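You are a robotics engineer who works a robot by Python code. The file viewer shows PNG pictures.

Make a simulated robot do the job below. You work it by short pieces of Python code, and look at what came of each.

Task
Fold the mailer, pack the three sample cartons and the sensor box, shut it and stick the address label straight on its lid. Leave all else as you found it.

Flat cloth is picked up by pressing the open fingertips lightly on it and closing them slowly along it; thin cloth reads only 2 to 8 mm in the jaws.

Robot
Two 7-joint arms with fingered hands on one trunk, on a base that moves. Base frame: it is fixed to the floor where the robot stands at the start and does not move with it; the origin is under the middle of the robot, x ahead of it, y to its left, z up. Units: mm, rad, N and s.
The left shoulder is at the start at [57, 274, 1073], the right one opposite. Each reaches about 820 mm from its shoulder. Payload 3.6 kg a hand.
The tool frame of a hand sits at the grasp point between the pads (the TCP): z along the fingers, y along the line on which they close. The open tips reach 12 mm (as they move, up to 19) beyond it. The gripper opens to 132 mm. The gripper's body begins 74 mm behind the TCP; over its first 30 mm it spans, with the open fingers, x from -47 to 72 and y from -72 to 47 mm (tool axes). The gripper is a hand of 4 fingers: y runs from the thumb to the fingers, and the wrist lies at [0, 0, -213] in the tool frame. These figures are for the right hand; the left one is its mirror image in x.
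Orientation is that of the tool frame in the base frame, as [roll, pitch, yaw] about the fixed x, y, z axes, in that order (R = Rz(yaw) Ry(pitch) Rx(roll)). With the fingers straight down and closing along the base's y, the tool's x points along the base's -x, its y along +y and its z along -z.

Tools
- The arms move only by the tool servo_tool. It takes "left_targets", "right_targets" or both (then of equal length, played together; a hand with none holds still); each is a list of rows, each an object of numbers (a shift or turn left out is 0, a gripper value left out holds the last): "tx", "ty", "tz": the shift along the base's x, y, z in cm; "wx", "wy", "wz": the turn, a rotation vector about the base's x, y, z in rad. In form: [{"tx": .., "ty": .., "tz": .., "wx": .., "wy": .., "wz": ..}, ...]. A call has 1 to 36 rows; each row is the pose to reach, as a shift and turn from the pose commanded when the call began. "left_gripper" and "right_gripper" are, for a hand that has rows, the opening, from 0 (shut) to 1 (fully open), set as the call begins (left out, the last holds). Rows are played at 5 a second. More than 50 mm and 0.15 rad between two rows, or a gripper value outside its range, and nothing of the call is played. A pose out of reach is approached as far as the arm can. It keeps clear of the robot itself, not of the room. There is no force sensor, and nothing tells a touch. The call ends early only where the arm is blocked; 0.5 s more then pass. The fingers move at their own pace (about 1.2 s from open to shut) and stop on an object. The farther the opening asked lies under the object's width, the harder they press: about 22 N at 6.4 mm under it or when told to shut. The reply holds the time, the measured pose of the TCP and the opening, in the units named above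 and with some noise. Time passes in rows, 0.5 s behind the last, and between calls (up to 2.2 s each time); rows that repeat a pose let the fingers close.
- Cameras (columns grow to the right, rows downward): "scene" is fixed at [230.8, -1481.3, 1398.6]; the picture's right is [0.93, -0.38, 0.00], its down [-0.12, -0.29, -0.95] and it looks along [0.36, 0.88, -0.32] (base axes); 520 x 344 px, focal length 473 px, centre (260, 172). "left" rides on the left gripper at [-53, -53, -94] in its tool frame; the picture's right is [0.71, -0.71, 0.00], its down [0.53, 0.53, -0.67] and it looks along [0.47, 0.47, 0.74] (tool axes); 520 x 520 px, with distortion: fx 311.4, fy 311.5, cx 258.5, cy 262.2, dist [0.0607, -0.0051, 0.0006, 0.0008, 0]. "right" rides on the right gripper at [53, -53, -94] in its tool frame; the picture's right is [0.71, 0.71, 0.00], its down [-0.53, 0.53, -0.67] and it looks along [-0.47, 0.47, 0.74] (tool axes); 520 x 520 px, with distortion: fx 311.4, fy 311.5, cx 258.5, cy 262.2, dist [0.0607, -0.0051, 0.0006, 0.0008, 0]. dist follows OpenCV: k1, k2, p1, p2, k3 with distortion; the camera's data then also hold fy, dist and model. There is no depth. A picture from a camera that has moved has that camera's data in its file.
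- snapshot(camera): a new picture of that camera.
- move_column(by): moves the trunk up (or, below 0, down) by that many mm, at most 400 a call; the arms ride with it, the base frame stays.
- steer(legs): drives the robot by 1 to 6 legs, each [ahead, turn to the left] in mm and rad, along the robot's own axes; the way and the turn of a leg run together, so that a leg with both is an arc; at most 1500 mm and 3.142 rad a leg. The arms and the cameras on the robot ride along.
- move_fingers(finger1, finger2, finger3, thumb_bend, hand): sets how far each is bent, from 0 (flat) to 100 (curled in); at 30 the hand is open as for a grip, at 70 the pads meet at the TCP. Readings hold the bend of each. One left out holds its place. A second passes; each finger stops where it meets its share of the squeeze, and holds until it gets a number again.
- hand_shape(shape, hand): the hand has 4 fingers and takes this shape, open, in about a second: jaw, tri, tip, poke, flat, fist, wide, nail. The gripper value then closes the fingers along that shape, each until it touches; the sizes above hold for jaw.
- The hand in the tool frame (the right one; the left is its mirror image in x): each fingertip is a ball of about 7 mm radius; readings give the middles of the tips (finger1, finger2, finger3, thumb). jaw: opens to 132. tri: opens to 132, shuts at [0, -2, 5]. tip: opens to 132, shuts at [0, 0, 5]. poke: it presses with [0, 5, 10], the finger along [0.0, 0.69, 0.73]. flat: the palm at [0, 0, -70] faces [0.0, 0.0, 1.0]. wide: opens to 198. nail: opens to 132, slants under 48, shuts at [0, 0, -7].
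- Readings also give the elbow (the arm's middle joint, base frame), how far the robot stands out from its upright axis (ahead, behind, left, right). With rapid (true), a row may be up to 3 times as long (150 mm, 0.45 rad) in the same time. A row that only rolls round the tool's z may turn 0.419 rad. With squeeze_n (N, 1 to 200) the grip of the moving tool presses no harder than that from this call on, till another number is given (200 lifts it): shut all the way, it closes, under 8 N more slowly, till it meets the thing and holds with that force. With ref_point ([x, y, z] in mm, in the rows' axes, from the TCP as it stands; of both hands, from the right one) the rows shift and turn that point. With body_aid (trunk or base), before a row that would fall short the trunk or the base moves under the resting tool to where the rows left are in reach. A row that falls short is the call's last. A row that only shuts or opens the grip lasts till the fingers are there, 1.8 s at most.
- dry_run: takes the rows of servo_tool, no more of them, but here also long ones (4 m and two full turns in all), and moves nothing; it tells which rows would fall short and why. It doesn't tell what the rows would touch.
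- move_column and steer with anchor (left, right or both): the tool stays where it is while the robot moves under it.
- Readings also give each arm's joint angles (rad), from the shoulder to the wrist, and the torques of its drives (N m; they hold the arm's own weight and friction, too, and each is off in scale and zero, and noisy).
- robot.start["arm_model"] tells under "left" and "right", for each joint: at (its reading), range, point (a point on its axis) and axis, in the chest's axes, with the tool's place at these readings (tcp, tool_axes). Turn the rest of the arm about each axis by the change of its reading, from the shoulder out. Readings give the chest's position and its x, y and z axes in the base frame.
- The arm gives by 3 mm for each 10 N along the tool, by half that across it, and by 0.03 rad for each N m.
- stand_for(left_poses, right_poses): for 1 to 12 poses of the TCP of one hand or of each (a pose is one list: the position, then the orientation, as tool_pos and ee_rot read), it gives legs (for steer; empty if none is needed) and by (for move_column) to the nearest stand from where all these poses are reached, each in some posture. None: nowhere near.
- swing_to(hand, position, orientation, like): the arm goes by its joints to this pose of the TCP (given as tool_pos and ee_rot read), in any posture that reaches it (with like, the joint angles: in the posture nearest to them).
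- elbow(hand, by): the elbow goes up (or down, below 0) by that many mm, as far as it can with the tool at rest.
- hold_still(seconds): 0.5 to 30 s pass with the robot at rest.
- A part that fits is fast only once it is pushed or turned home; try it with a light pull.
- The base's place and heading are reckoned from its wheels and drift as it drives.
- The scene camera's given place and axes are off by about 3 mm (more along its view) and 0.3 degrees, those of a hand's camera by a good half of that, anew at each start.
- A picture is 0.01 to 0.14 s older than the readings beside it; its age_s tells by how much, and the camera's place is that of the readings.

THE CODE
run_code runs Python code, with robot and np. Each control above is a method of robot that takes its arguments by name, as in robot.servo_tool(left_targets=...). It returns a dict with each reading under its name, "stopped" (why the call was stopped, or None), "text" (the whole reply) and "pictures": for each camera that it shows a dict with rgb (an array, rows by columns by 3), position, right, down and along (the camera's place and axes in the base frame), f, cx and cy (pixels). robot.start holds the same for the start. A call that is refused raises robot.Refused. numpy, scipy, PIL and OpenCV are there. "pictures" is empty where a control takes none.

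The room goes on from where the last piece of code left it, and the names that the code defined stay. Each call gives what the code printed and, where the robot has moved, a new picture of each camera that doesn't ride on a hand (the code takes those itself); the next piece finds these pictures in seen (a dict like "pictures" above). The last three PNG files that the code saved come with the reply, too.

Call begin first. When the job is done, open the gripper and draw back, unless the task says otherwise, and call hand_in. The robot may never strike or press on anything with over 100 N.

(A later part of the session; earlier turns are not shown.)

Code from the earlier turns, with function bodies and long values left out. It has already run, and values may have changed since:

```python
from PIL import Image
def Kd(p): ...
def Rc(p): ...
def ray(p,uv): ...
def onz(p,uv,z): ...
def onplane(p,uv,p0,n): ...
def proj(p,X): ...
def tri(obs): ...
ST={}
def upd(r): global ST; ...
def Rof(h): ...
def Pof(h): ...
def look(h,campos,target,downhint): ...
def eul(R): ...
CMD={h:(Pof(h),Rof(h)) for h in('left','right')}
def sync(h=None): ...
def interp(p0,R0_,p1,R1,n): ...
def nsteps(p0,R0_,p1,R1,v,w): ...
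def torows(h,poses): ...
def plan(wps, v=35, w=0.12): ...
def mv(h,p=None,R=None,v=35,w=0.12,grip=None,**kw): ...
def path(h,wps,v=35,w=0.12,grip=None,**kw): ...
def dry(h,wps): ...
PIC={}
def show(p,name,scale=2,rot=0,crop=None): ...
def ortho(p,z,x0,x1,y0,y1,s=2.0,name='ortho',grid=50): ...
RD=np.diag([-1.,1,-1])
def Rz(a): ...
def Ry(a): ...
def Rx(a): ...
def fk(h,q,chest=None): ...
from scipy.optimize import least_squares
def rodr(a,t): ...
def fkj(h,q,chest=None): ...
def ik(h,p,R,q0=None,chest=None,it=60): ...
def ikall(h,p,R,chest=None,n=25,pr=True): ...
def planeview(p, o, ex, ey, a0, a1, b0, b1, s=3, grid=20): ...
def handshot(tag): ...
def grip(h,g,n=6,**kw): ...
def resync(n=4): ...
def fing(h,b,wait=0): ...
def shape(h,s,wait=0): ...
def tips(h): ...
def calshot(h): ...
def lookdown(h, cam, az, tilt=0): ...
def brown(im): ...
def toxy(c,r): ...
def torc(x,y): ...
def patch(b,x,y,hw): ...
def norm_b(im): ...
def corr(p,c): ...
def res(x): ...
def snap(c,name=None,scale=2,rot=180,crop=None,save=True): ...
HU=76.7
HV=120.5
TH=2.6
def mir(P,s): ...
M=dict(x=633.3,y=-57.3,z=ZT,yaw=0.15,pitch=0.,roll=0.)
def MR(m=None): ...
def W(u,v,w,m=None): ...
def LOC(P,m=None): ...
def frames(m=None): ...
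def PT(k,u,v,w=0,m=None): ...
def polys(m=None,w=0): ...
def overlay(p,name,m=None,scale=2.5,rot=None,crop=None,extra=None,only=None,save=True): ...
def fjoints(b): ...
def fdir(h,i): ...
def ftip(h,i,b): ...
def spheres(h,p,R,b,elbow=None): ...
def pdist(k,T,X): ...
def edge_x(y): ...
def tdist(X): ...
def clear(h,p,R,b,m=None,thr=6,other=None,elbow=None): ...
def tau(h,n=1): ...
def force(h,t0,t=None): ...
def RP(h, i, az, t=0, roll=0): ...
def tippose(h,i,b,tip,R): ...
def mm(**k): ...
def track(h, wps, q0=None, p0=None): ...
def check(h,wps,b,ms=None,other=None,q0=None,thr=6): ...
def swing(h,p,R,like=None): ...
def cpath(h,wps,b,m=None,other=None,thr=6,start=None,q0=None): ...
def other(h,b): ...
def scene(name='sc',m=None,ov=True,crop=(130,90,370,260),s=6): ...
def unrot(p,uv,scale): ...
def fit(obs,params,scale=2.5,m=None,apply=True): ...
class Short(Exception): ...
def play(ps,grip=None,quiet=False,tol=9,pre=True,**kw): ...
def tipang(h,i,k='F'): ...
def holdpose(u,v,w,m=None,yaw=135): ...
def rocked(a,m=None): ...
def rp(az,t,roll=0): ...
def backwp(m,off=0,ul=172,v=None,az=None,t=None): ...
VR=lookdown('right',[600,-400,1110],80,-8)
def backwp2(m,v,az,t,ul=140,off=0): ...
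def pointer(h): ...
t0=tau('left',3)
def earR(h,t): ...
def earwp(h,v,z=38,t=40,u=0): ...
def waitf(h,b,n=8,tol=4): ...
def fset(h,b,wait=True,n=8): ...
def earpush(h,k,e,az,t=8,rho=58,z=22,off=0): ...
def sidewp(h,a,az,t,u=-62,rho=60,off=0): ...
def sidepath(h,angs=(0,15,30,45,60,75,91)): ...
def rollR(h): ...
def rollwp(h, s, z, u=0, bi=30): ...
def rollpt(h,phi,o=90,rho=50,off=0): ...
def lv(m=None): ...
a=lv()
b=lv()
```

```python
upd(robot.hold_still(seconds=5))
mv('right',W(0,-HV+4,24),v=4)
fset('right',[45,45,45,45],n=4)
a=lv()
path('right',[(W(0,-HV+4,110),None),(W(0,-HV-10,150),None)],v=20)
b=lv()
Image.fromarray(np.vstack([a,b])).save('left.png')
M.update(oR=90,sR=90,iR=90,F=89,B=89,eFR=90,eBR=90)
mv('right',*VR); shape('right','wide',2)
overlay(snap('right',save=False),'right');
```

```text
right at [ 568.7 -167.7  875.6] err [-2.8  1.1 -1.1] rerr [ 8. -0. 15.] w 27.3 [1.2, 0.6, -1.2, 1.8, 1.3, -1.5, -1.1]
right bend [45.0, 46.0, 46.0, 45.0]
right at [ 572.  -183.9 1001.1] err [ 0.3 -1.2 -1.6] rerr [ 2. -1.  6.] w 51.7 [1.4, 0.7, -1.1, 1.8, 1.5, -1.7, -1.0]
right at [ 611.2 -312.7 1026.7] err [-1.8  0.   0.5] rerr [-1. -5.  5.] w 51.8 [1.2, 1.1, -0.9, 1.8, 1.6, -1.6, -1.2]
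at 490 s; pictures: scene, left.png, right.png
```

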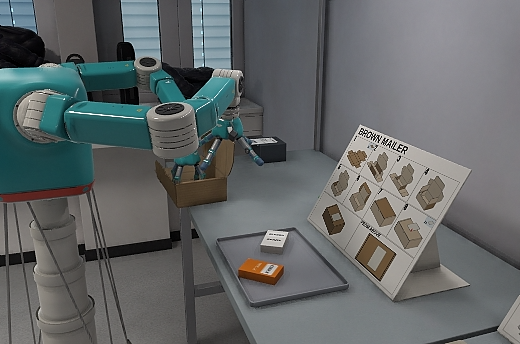

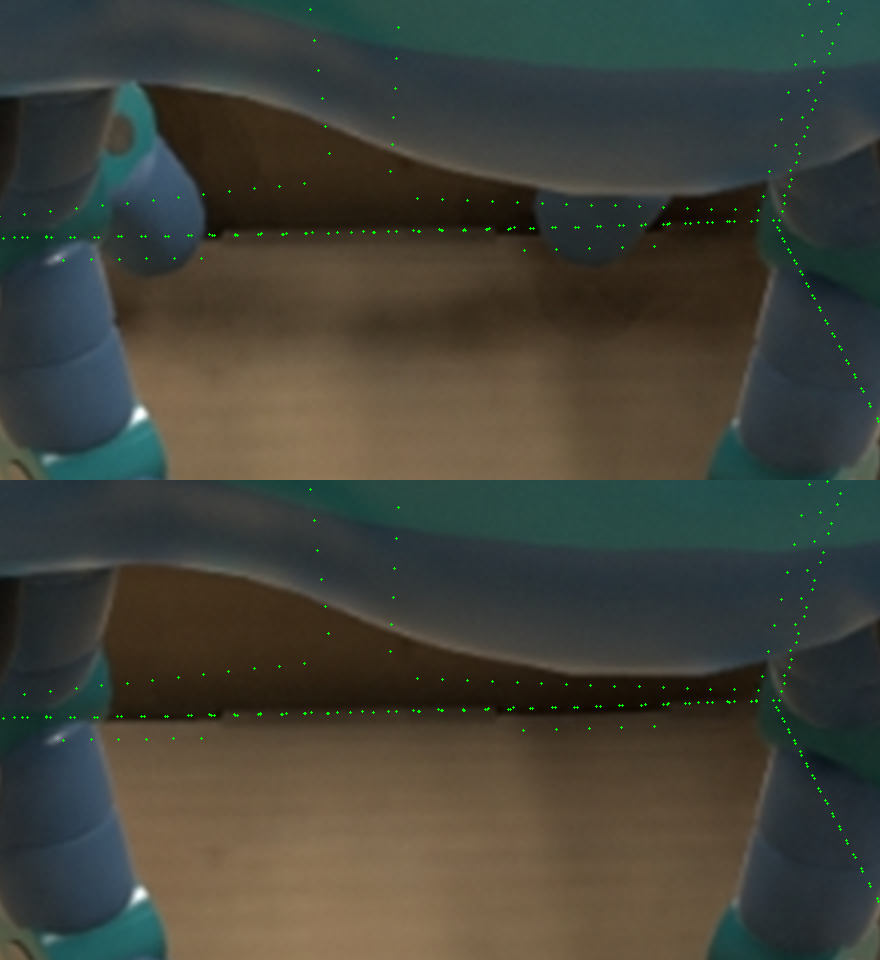

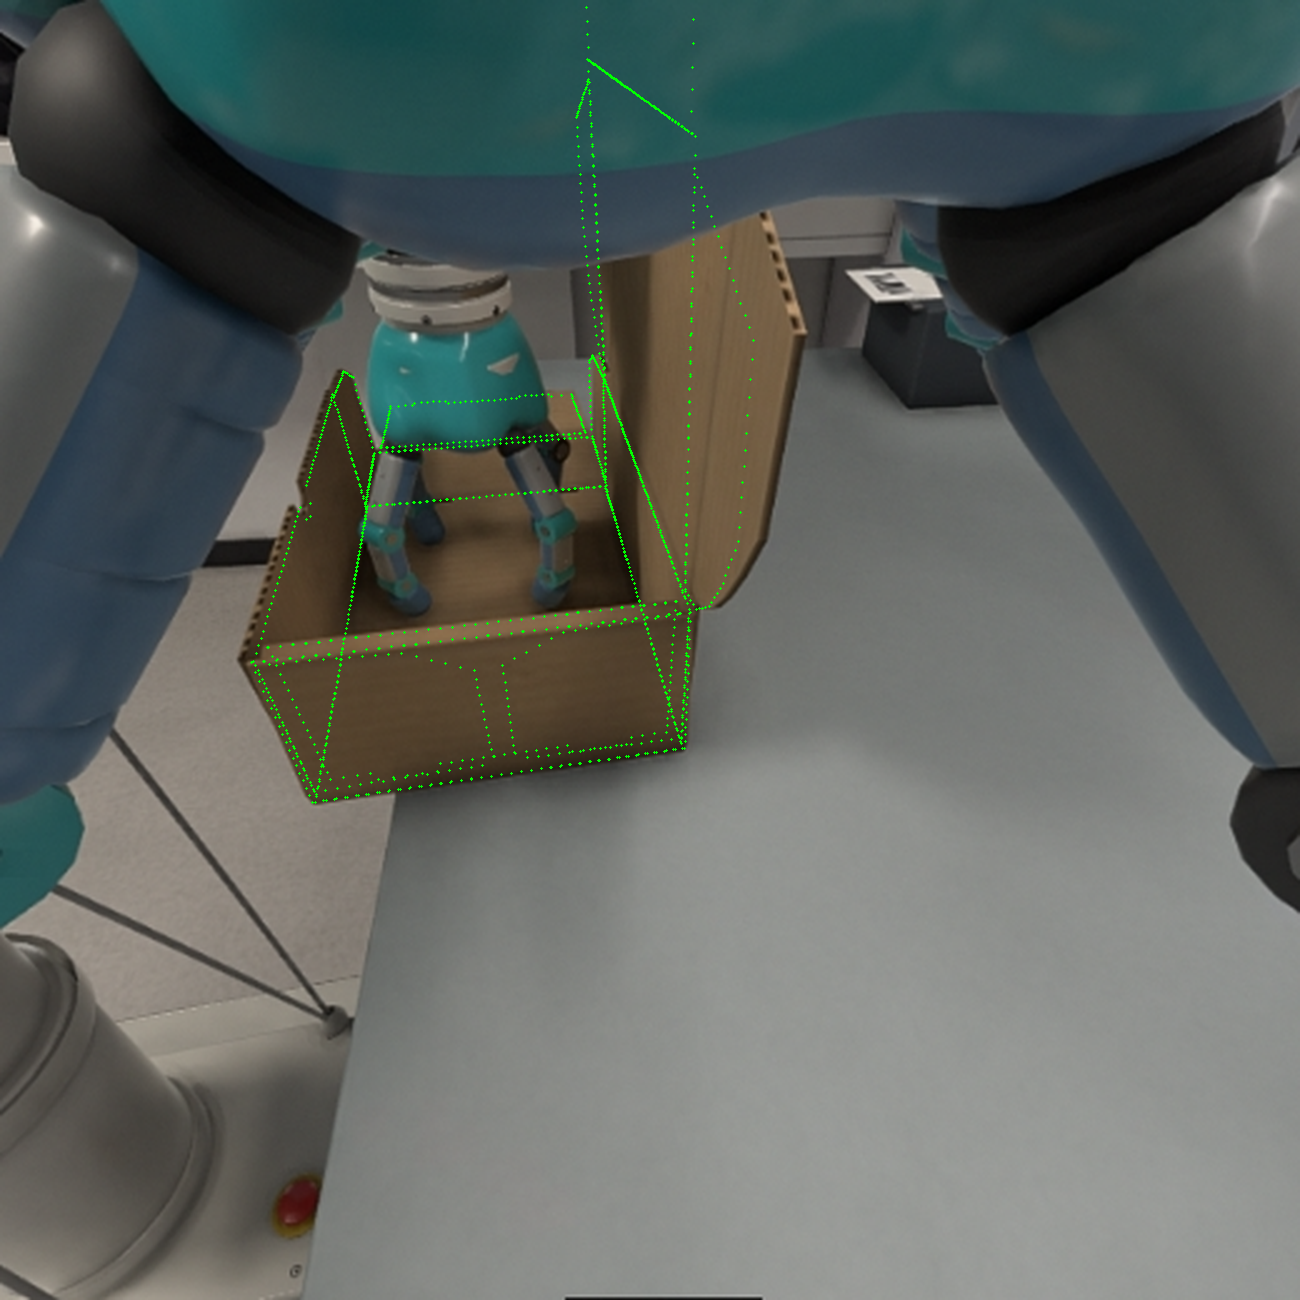

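```python
M.update(F=87,B=86)
mv('left',*holdpose(0,33,25),v=6)
mv('left',*holdpose(-5,45,110),v=25)
shape('left','wide',1.0) if False else None
fset('left',[30]*4)
overlay(snap('left',save=False),'left',scale=3,crop=(100,80,420,400),only=['base']);
print(ST['left_joint angles'])
PL=np.array([500,340,1090.]); RL=Rz(135)@RD
for j7 in(-1,):
    q,e,P=ik('left',PL,RL,[1.2,1.1,-0.9,1.8,1.6,-1.6,j7]); print(np.round(q,2).tolist(),e,P[3])
```

```text
left at [568.2 -19.5 876.9] err [-0.8 -0.2 -0.8] rerr [-3.  0. -1.] w 51.0 [1.7, 0.5, -1.7, 1.6, -1.5, 1.1, 2.2]
left at [562.5  -8.  962.5] err [-1.3 -0.6 -0.2] rerr [-3.  0. -1.] w 50.8 [1.8, 0.6, -1.6, 1.7, -1.4, 1.2, 2.2]
left bend [31.0, 32.0, 30.0, 30.0]
[1.777, 0.595, -1.644, 1.728, -1.351, 1.225, 2.215]
[1.07, 1.65, -0.72, 2.07, 1.87, -1.73, -1.61] 0.3086619288698114 [ 272.5  511.3 1250.3]
at 494 s; pictures: scene, left.png
```

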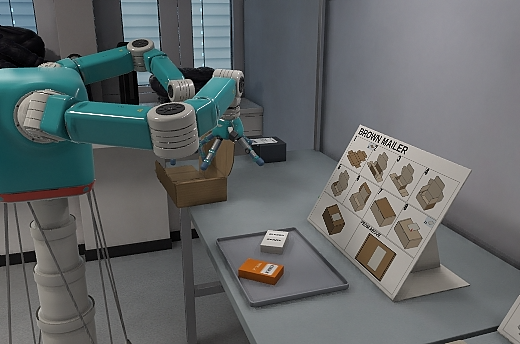

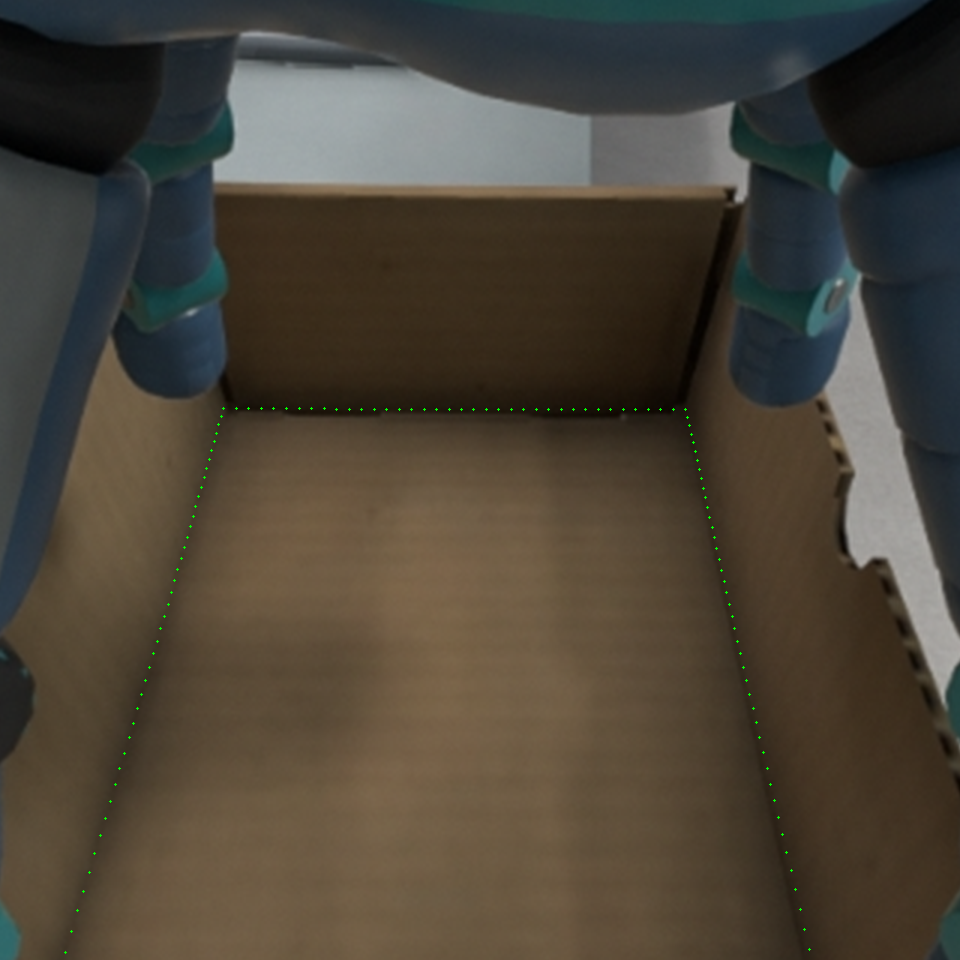

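```python
PL=np.array([540,300,1080.])
path('left',[(W(-5,60,170),None),(PL,RL)])
q,e,P=ik('left',PL,RL,[1.3,1.2,-1.0,1.8,1.7,-1.6,-1.2]); print(np.round(q,2).tolist(),e,P[3])
swing('left',PL,RL,q)
VL=lookdown('left',[600,290,1110],280,-8)
mv('left',*VL); shape('left','wide',1.5)
resync(2)
BH=[46]*4
mv('right',W(0,-150,150),rollR('right')); fset('right',BH)
path('right',[(W(2,-35,130),None),(W(2,-35,22),None)],v=25)
t0=tau('right',3)
mv('right',W(2,-35,6),v=4); print(force('right',t0),ST['right_bend'])
overlay(snap('left',save=False),'left');
```

```text
left at [ 539.1  299.6 1079.7] err [-0.9 -0.4 -0.3] rerr [-4. -3. -1.] w 88.5 [1.8, 1.6, -1.6, 2.0, -1.2, 1.5, 1.6]
[1.28, 1.47, -0.93, 1.98, 1.82, -1.72, -1.53] 0.30913463615909714 [ 327.9  490.4 1242. ]
left [ 539.9  300.  1080. ] [-0.1  0.   0. ] [1.258, 1.466, -0.894, 1.981, 1.815, -1.742, -1.518]
left at [ 614.   205.1 1029.7] err [0.4 1.4 1.1] rerr [-2.  3. -1.] w 88.3 [1.3, 1.1, -1.0, 1.8, 1.7, -1.6, -1.3]
left shift [0.2 1.8 0.8] sd [0. 0. 0.]
right shift [-1.7  0.4 -0.1] sd [0.1 0.  0. ]
right at [ 573.1 -205.2 1004. ] err [ 1.  -3.   1.3] rerr [ 3. -1. -2.] w 196.3 [1.3, 0.8, -1.0, 1.9, 1.6, -1.7, -1.0]
right bend [43.0, 43.0, 42.0, 42.0]
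STOPPED stopped in row 8 (right hand): the arm was blocked; the commanded pose is now the measured one ['right'] [(array([577.5, -86.6, 981.2]), array([572.1, -87.2, 874.7]), [1.435, 0.476, -1.126, 1.644, 1.454, -1.656, -0.937])]
Traceback (most recent call last):
  File "code76", line 11, in <module>
    path('right',[(W(2,-35,130),None),(W(2,-35,22),None)],v=25)
    ~~~~^^^^^^^^^^^^^^^^^^^^^^^^^^^^^^^^^^^^^^^^^^^^^^^^^^^^^^^
  File "code4", line 44, in path
    return play(plan({h:wps},v,w),None if grip is None else {h:grip},**kw)
  File "code32", line 12, in play
    return _play(ps,grip,quiet,tol,**kw)
  File "code31", line 20, in play
    raise Short()
Short
at 514 s; pictures: scene
```

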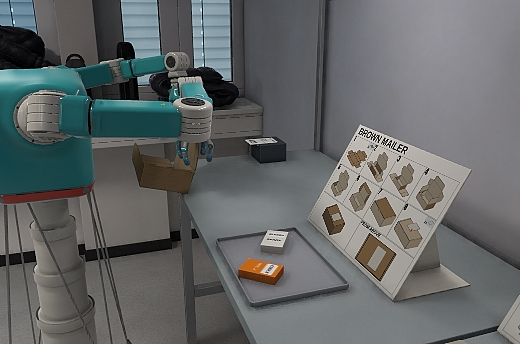

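```python
print(LAST['text'])
scene(ov=False,crop=(100,40,300,240),s=6)
snap('left',scale=2.5); snap('right',scale=2);
```

```text
time_s: 513.9
left_tool_pos: [612.1, 204.7, 1032.2]
left_ee_rot: [3.041, -0.099, -0.607]
left_grip_width: 196.0
left_shape: wide
left_bend: [0.0, 0.0, 0.0, 2.0]
left_fingertips: [[-104.0, 0.4, -17.1], [0.7, 104.4, -16.2], [104.2, -0.7, -16.4], [0.2, -104.9, -18.4]]
left_joint angles: [1.278, 1.138, -0.974, 1.775, 1.695, -1.604, -1.278]
left_joint torques: [10.1, 4.07, 5.26, 0.35, -0.23, 0.18, 0.11]
left_elbow: [410.6, 440.9, 1197.3]
right_tool_pos: [577.5, -86.6, 981.2]
right_ee_rot: [3.141, 0.049, -2.346]
right_grip_width: 51.1
right_shape: fingers
right_bend: [46.0, 46.0, 47.0, 46.0]
right_fingertips: [[46.8, 0.2, 5.5], [-0.2, 46.7, 6.0], [-44.7, 0.0, 4.0], [-0.1, -46.3, 5.6]]
right_joint angles: [1.435, 0.476, -1.126, 1.644, 1.454, -1.656, -0.937]
right_joint torques: [14.18, 3.33, 5.62, 0.36, -0.07, -0.05, 0.17]
right_elbow: [501.0, -371.9, 1162.0]
right joints allow a turn about the tool's z of: [4.014, -1.92]
trunk travel left (down, up): [-448.0, 227.0]
robot x, y, heading: [145.0, -61.6, 0.009]
stands out: [564.0, 256.0, 568.0, 372.0]
chest position: [148.7, -62.1, 1169.5]
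chest axes: [[0.9998, 0.0068, -0.0212], [-0.0068, 1.0, 0.0003], [0.0212, -0.0001, 0.9998]]
stopped in row 8 (right hand): the arm was blocked; the commanded pose is now the measured one
at 514 s; pictures: sc.png, left.png, right.png
```

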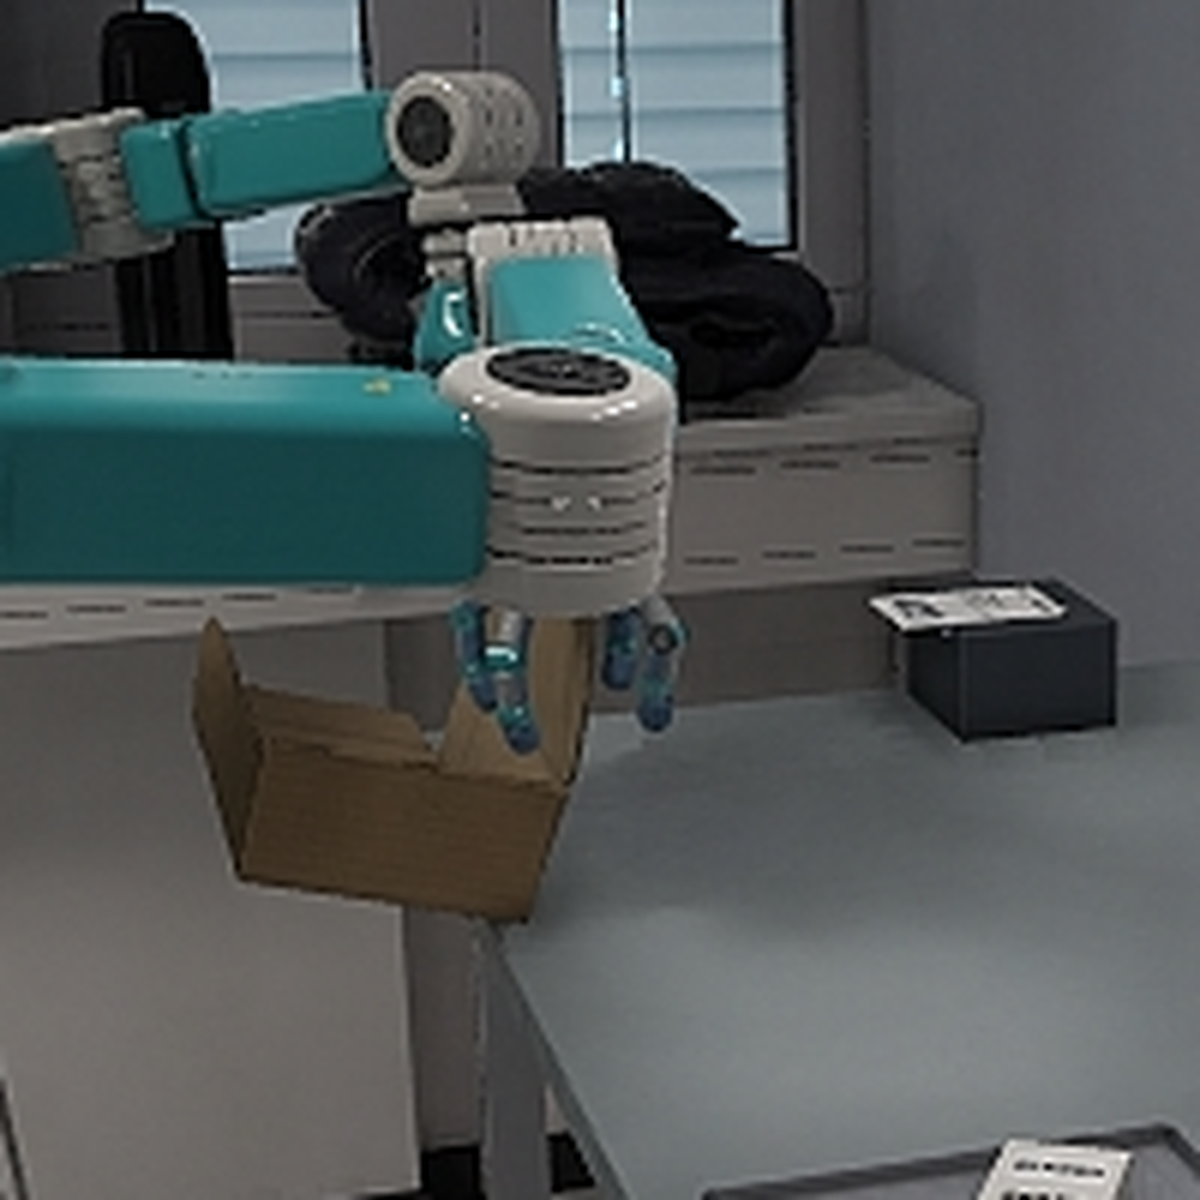

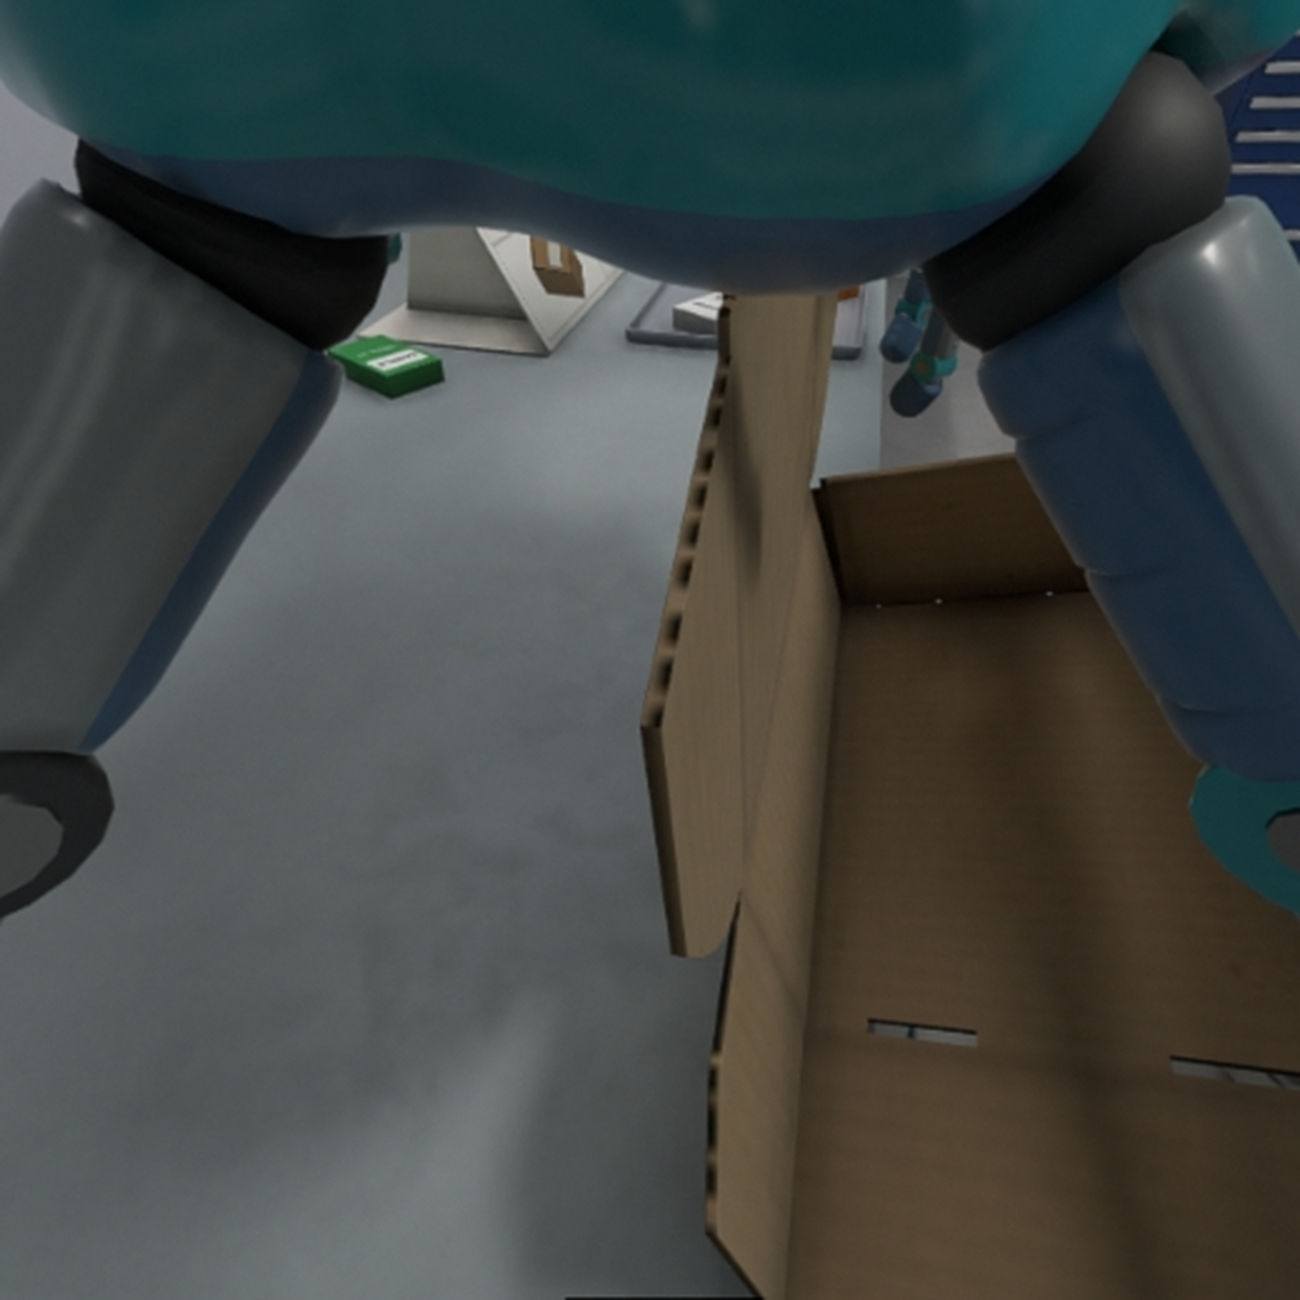

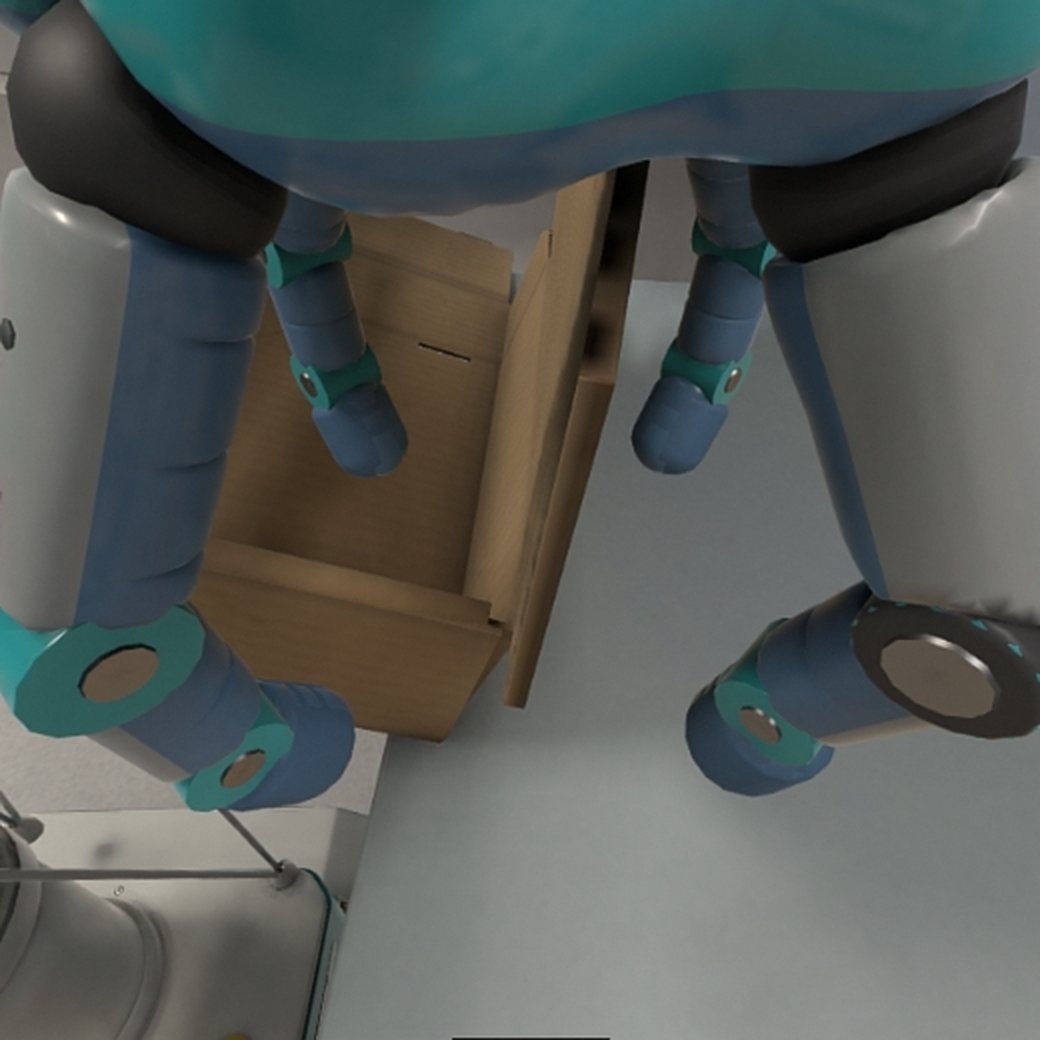

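```python
pl,pr=PIC['left'],PIC['right']; ps=PIC['scene']
def fit2(obs,params,m=None,apply=True):
    m=dict(m or M)
    def res(x):
        mm_=dict(m); mm_.update(zip(params,x)); T=frames(mm_)
        return np.r_[np.ravel([proj(p,T[k][0]@np.array([u,v,0.])+T[k][1])[0]-unrot(p,uv,sc) for p,sc,k,u,v,uv in obs]),(x-[m[k] for k in params])*0.003]
    s=least_squares(res,[m[k] for k in params],loss='soft_l1'); m.update(zip(params,map(float,s.x)))
    print({k:round(m[k],1) for k in params},'res',s.fun[:2*len(obs)].round(1))
    if apply: M.update(m)
    return m
MOLD=dict(M)
M.update(x=490,z=870,pitch=12)
o=[(pr,2,'oR',77.8,-120.5,(440,742)),(pr,2,'oR',77.8,-196.3,(500,632)),(pr,2,'dR',219,-175.8,(512,705)),(pr,2,'dR',272,-175.8,(585,380)),(pr,2,'base',57,114,(470,358)),(pr,2,'base',25,114,(420,345)),
 (pl,2.5,'dL',272,175.8,(662,725)),(pl,2.5,'dL',219,175.8,(686,953)),(pl,2.5,'base',57,114,(868,1025)),(pl,2.5,'base',25,114,(977,1038)),(pl,2.5,'base',-25,114,(1172,1064)),(pl,2.5,'eBL',134,190,(715,1230)),
 (ps,6,'oR',-77.8,-120.5,(840,1120)),(ps,6,'oR',77.8,-120.5,(1127,1160))]
fit2(o,['x','y','z','yaw','pitch','roll','B','lid','dR','dL'])
overlay(pl,'left'); overlay(pr,'right',scale=2)
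for k,u,v in [('base',HU,-HV),('base',HU,HV),('base',-HU,-HV),('base',-HU,HV),('dR',272,-175.8),('dR',294,-110.3),('lid',301,-110),('tuck',371,-89),('tuck',371,89),('iL',-71,276),('iL',71,276)]:
    P=PT(k,u,v,-TH); print(k,u,v,P,'over edge',round(P[0]-edge_x(P[1])),'tool',Rof('right').T@(P-Pof('right')))
print(tips('right')); print(clear('right',Pof('right'),Rof('right'),[46]*4,None,15)); print(clear('left',Pof('left'),Rof('left'),[0]*4,None,25))
```

```text
{'x': 477.0, 'y': 185.2, 'z': 755.4, 'yaw': 540.1, 'pitch': 892.9, 'roll': -81.0, 'B': 57.1, 'lid': -149.4, 'dR': 183.4, 'dL': -5.8} res [ -15.7   93.6   17.8    0.4   -2.9   98.    33.8  -39.9   -0.3    0.5    1.3   -2.1    0.4 -134.8   -0.4   28.4    0.1    0.3   -0.2   -0.2    2.1   -0.3
   -0.2  199.3  -11.8   38.4  -18.4   29.9]
base 76.7 -120.5 [538.4 206.7 628.3] over edge -12 tool [-164.6  232.9  361.6]
base 76.7 120.5 [567.8 169.  864.5] over edge 19 tool [-169.9  185.7  125.3]
base -76.7 -120.5 [386.2 206.5 647.2] over edge -165 tool [-59.  341.6 337.5]
base -76.7 120.5 [415.6 168.9 883.4] over edge -133 tool [-64.3 294.4 101.2]
dR 272 -175.8 [581.9 250.  707. ] over edge 29 tool [-229.8  232.3  286. ]
dR 294 -110.3 [577.3 282.1 645.9] over edge 22 tool [-246.4  258.   347.9]
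lid 301 -110 [574.6 288.9 647.6] over edge 19 tool [-249.5  264.7  346.4]
tuck 371 -89 [575.7 354.7 679.3] over edge 16 tool [-298.8  309.9  317.1]
tuck 371 89 [597.4 326.9 853.8] over edge 40 tool [-302.7  275.1  142.6]
iL -71 276 [ 440.2  144.6 1035.1] over edge -107 tool [-71.7 259.9 -50.3]
iL 71 276 [ 581.2  144.8 1017.6] over edge 34 tool [-169.4  159.3  -28. ]
[[ 544.8 -119.7  973.4]
 [ 544.5  -53.6  975.2]
 [ 608.9  -54.6  979.4]
 [ 610.8 -118.7  975.6]]
[]
[]
at 514 s; pictures: left.png, right.png
```

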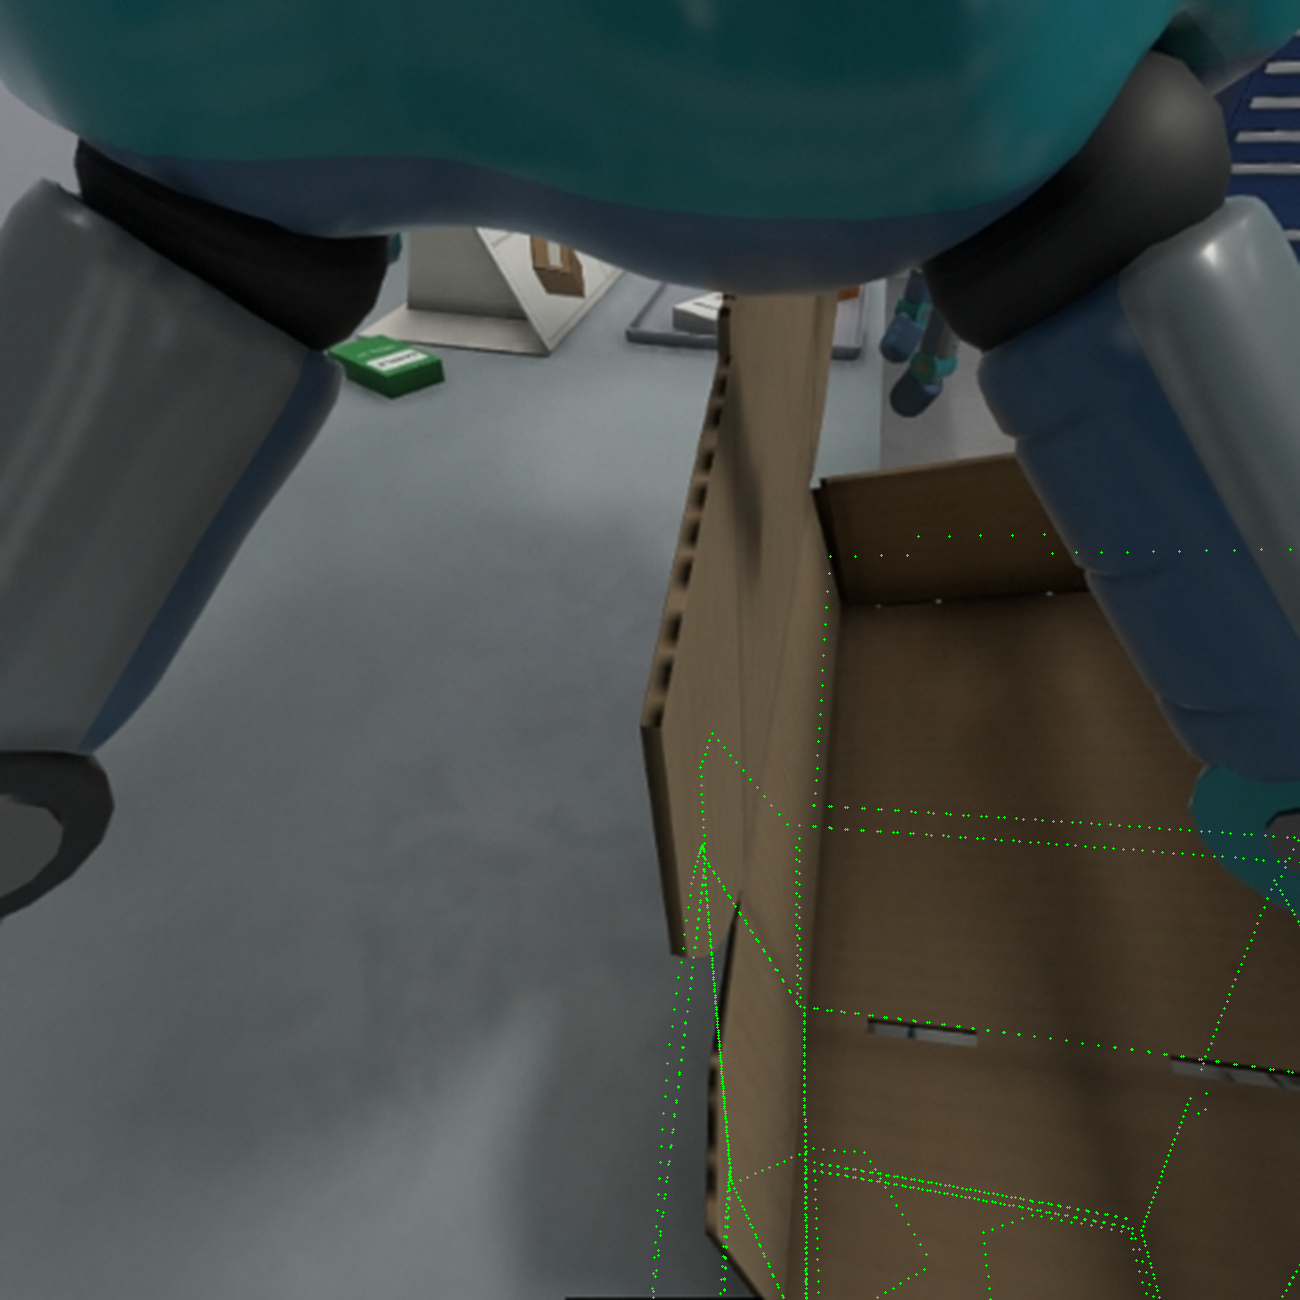

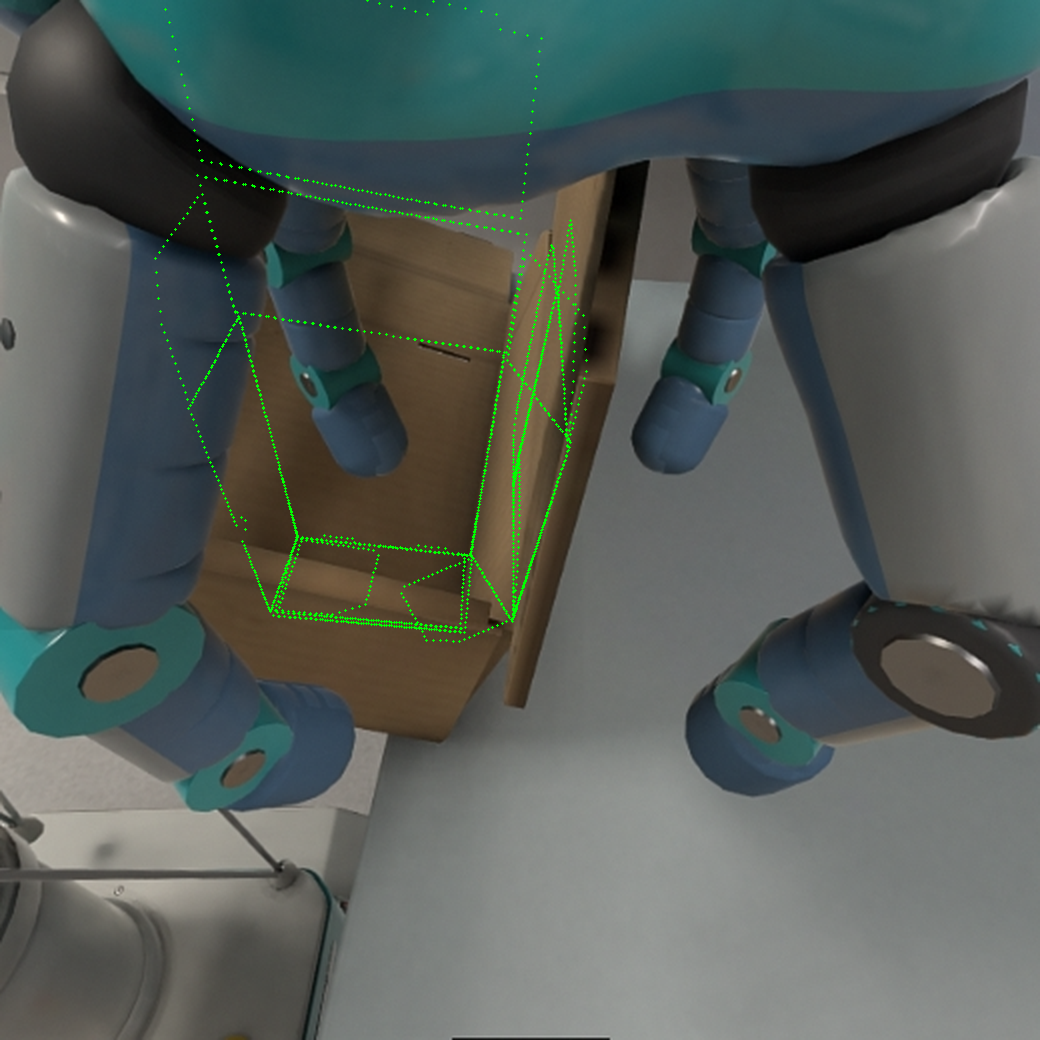

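```python
M.update(MOLD); M.update(x=485,y=50,z=868,pitch=12,yaw=-3,roll=0)
fit2(o,['x','y','z','yaw','pitch','roll','B','lid','dR','dL'])
overlay(pl,'left'); overlay(pr,'right',scale=2)
for k,u,v in [('base',HU,-HV),('base',HU,HV),('base',-HU,-HV),('base',-HU,HV),('dR',272,-175.8),('dR',294,-110.3),('lid',301,-110),('tuck',371,-89),('tuck',371,89),('iL',-71,276),('iL',71,276)]:
    P=PT(k,u,v,-TH); print(k,u,v,P,'over edge',round(P[0]-edge_x(P[1])),'tool',Rof('right').T@(P-Pof('right')))
print(tips('right')); print(clear('right',Pof('right'),Rof('right'),[46]*4,None,15)); print(clear('left',Pof('left'),Rof('left'),[0]*4,None,25))
```

```text
{'x': 485.5, 'y': 55.9, 'z': 873.0, 'yaw': -3.7, 'pitch': 15.0, 'roll': -0.0, 'B': 84.5, 'lid': 15.7, 'dR': 3.0, 'dL': 0.1} res [-1.4  1.9  0.3  3.3  0.4 -2.2 -0.1  0.1 -0.5 -1.5  0.4 -0.1 -0.1 -0.3  0.1  0.1  1.   0.9  0.5  0.5 -1.1  0.3 -0.1 -1.1 -1.8 -0.8 -0.9 -0.9]
base 76.7 -120.5 [551.  -69.  850.6] over edge 16 tool [ 12.4  31.1 130.2]
base 76.7 120.5 [566.5 171.5 850.6] over edge 18 tool [-170.   188.4  139.2]
base -76.7 -120.5 [403.2 -59.5 890.3] over edge -132 tool [107.  143.4  85.8]
base -76.7 120.5 [418.6 181.  890.3] over edge -131 tool [-75.4 300.7  94.9]
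dR 272 -175.8 [ 582.  -126.4 1042.2] over edge 51 tool [ 22.2 -31.  -62.2]
dR 294 -110.3 [ 591.4  -61.4 1063.8] over edge 56 tool [-31.7   7.7 -81.1]
lid 301 -110 [ 592.   -61.1 1070.8] over edge 57 tool [-32.7   7.5 -88.1]
tuck 371 -89 [ 599.2  -40.5 1140.5] over edge 63 tool [ -55.9   16.8 -156.8]
tuck 371 89 [ 610.6  137.1 1140.5] over edge 64 tool [-190.6  133.  -150.1]
iL -71 276 [434.1 335.8 888.8] over edge -124 tool [-196.6  398.   102.4]
iL 71 276 [570.9 327.  852. ] over edge 13 tool [-284.2  294.1  143.4]
[[ 544.8 -119.7  973.4]
 [ 544.5  -53.6  975.2]
 [ 608.9  -54.6  979.4]
 [ 610.8 -118.7  975.6]]
['lid/palm -7', 'tuck/palm -3', 'dR/palm -4']
['tuck/palm 20']
at 514 s; pictures: left.png, right.png
```

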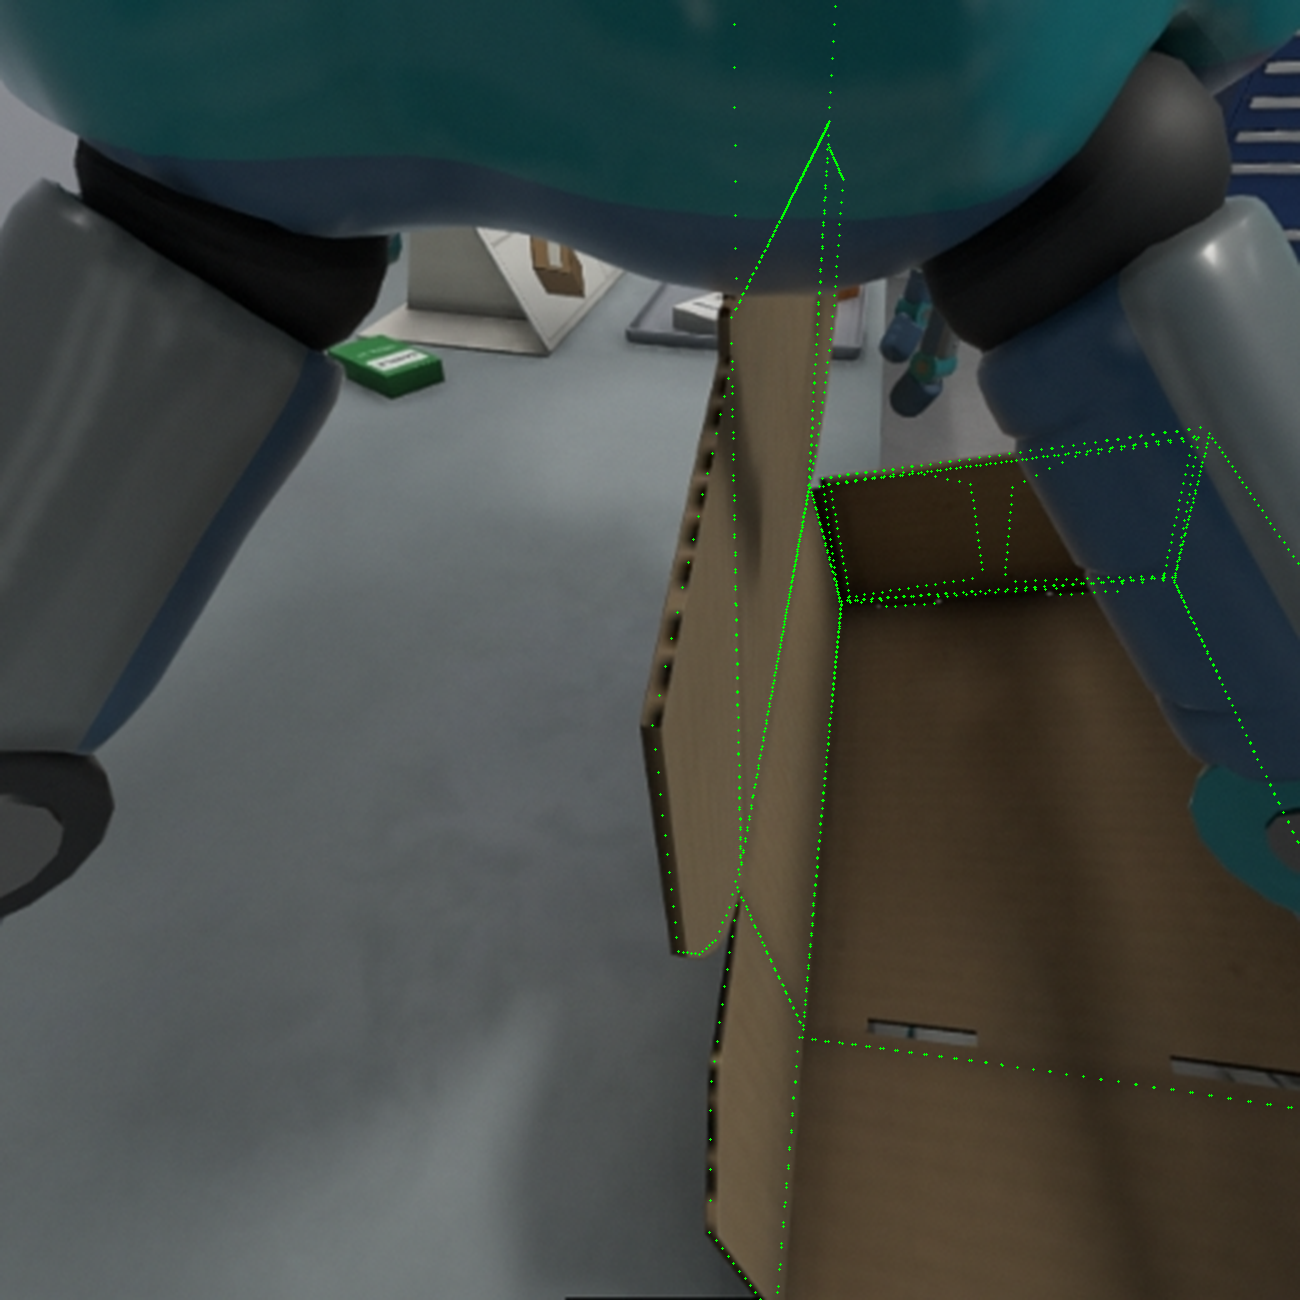

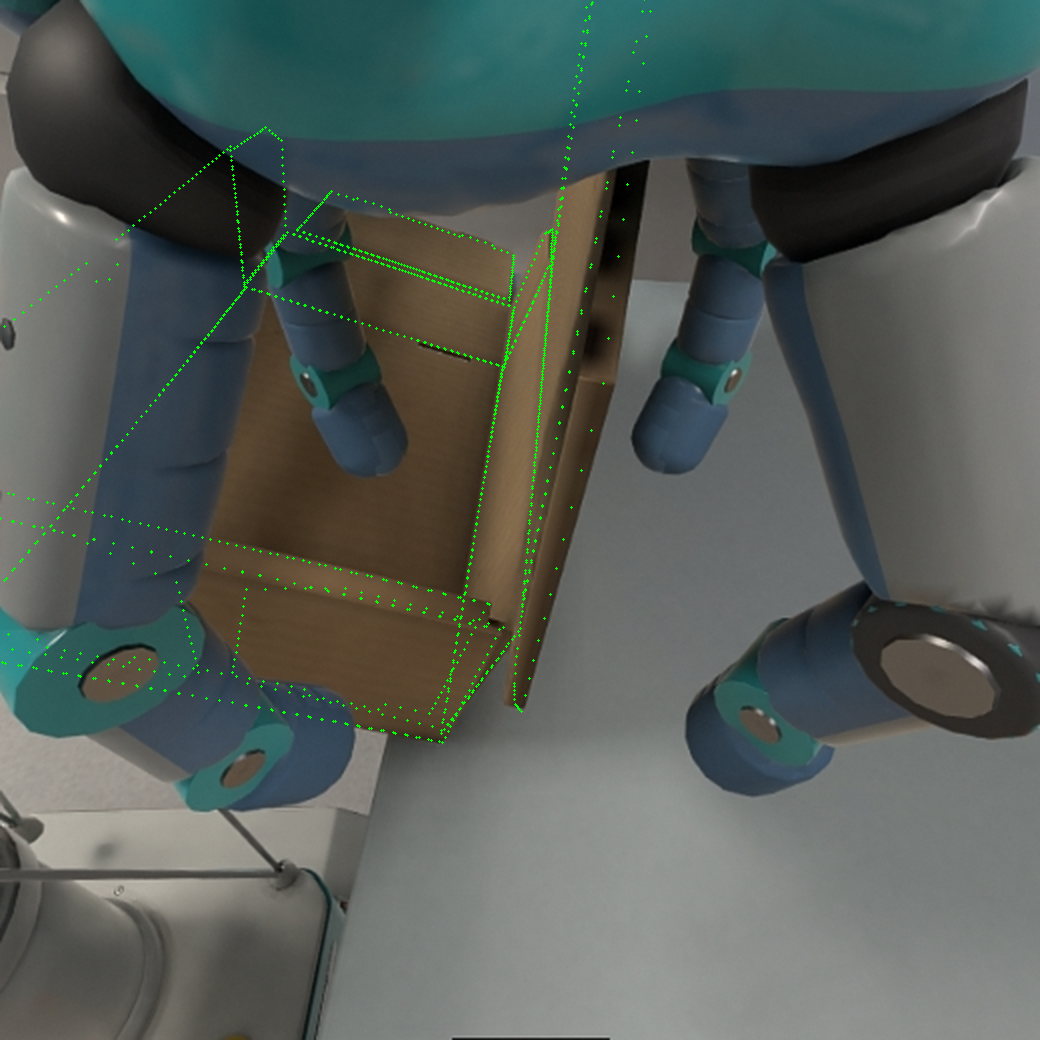

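```python
def lidR(m,yaw):
    R=frames(m)['lid'][0]  # lid axes: u up along the lid, v left, w = inner normal
    F=np.array([-R[:,2],R[:,1],R[:,0]]).T
    return F@Rz(yaw)@RD
RLg=lidR(M,135); PLg=PT('dL',243,156,-TH/2)+RLg@np.array([0,0,-5.])
print(PLg,RLg[:,2].round(2).tolist(),Pof('left'))
cpath('left',[(PLg,RLg)],[0]*4,None,other('right',[46]*4),thr=15)
for b in (30,50,60): print(b,clear('left',PLg,RLg,[b]*4,None,12))
T=frames()['dR']; print('right TCP on flap',T[0].T@(Pof('right')+Rof('right')@[0,0,5.]-T[1]))
dry('left',[(PLg,RLg)]);
```

```text
[ 603.3  204.7 1018. ] [-0.08, 0.01, -1.0] [ 612.1  204.7 1032.2]
clear: {(0, 'tuck/palm'): 6.0} ik err [0]
30 ['tuck/palm 6']
50 ['tuck/palm 6']
60 ['tuck/palm 6', 'dL/f2.3 8']
right TCP on flap [ 205.7 -136.3    0.8]
every row is in reach
left fingertips at the last pose, as now bent (base frame): [[536.0, 283.0, 1041.0], [527.0, 136.0, 1041.0], [673.0, 126.0, 1029.0], [683.0, 274.0, 1031.0]]
at 514 s; pictures: scene
```

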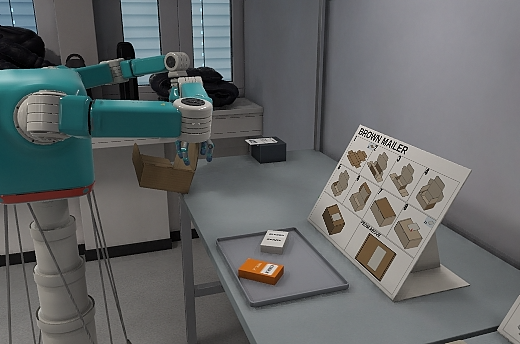

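```python
fset('right',[60]*4,n=3)
grip('right',0.0,n=6); print(ST['right_bend'],ST['right_fingertips'],ST['right_grip_width'])
a=snap('left',save=False)
overlay(a,'left'); snap('right',scale=2);
```

```text
right bend [60.0, 60.0, 56.0, 60.0]
[70.0, 71.0, 67.0, 68.0] [[6.6, 0.0, 5.1], [-0.3, 4.9, 4.8], [-14.8, 0.0, 1.9], [0.5, -8.6, 3.9]] 8.8
at 517 s; pictures: scene, left.png, right.png
```

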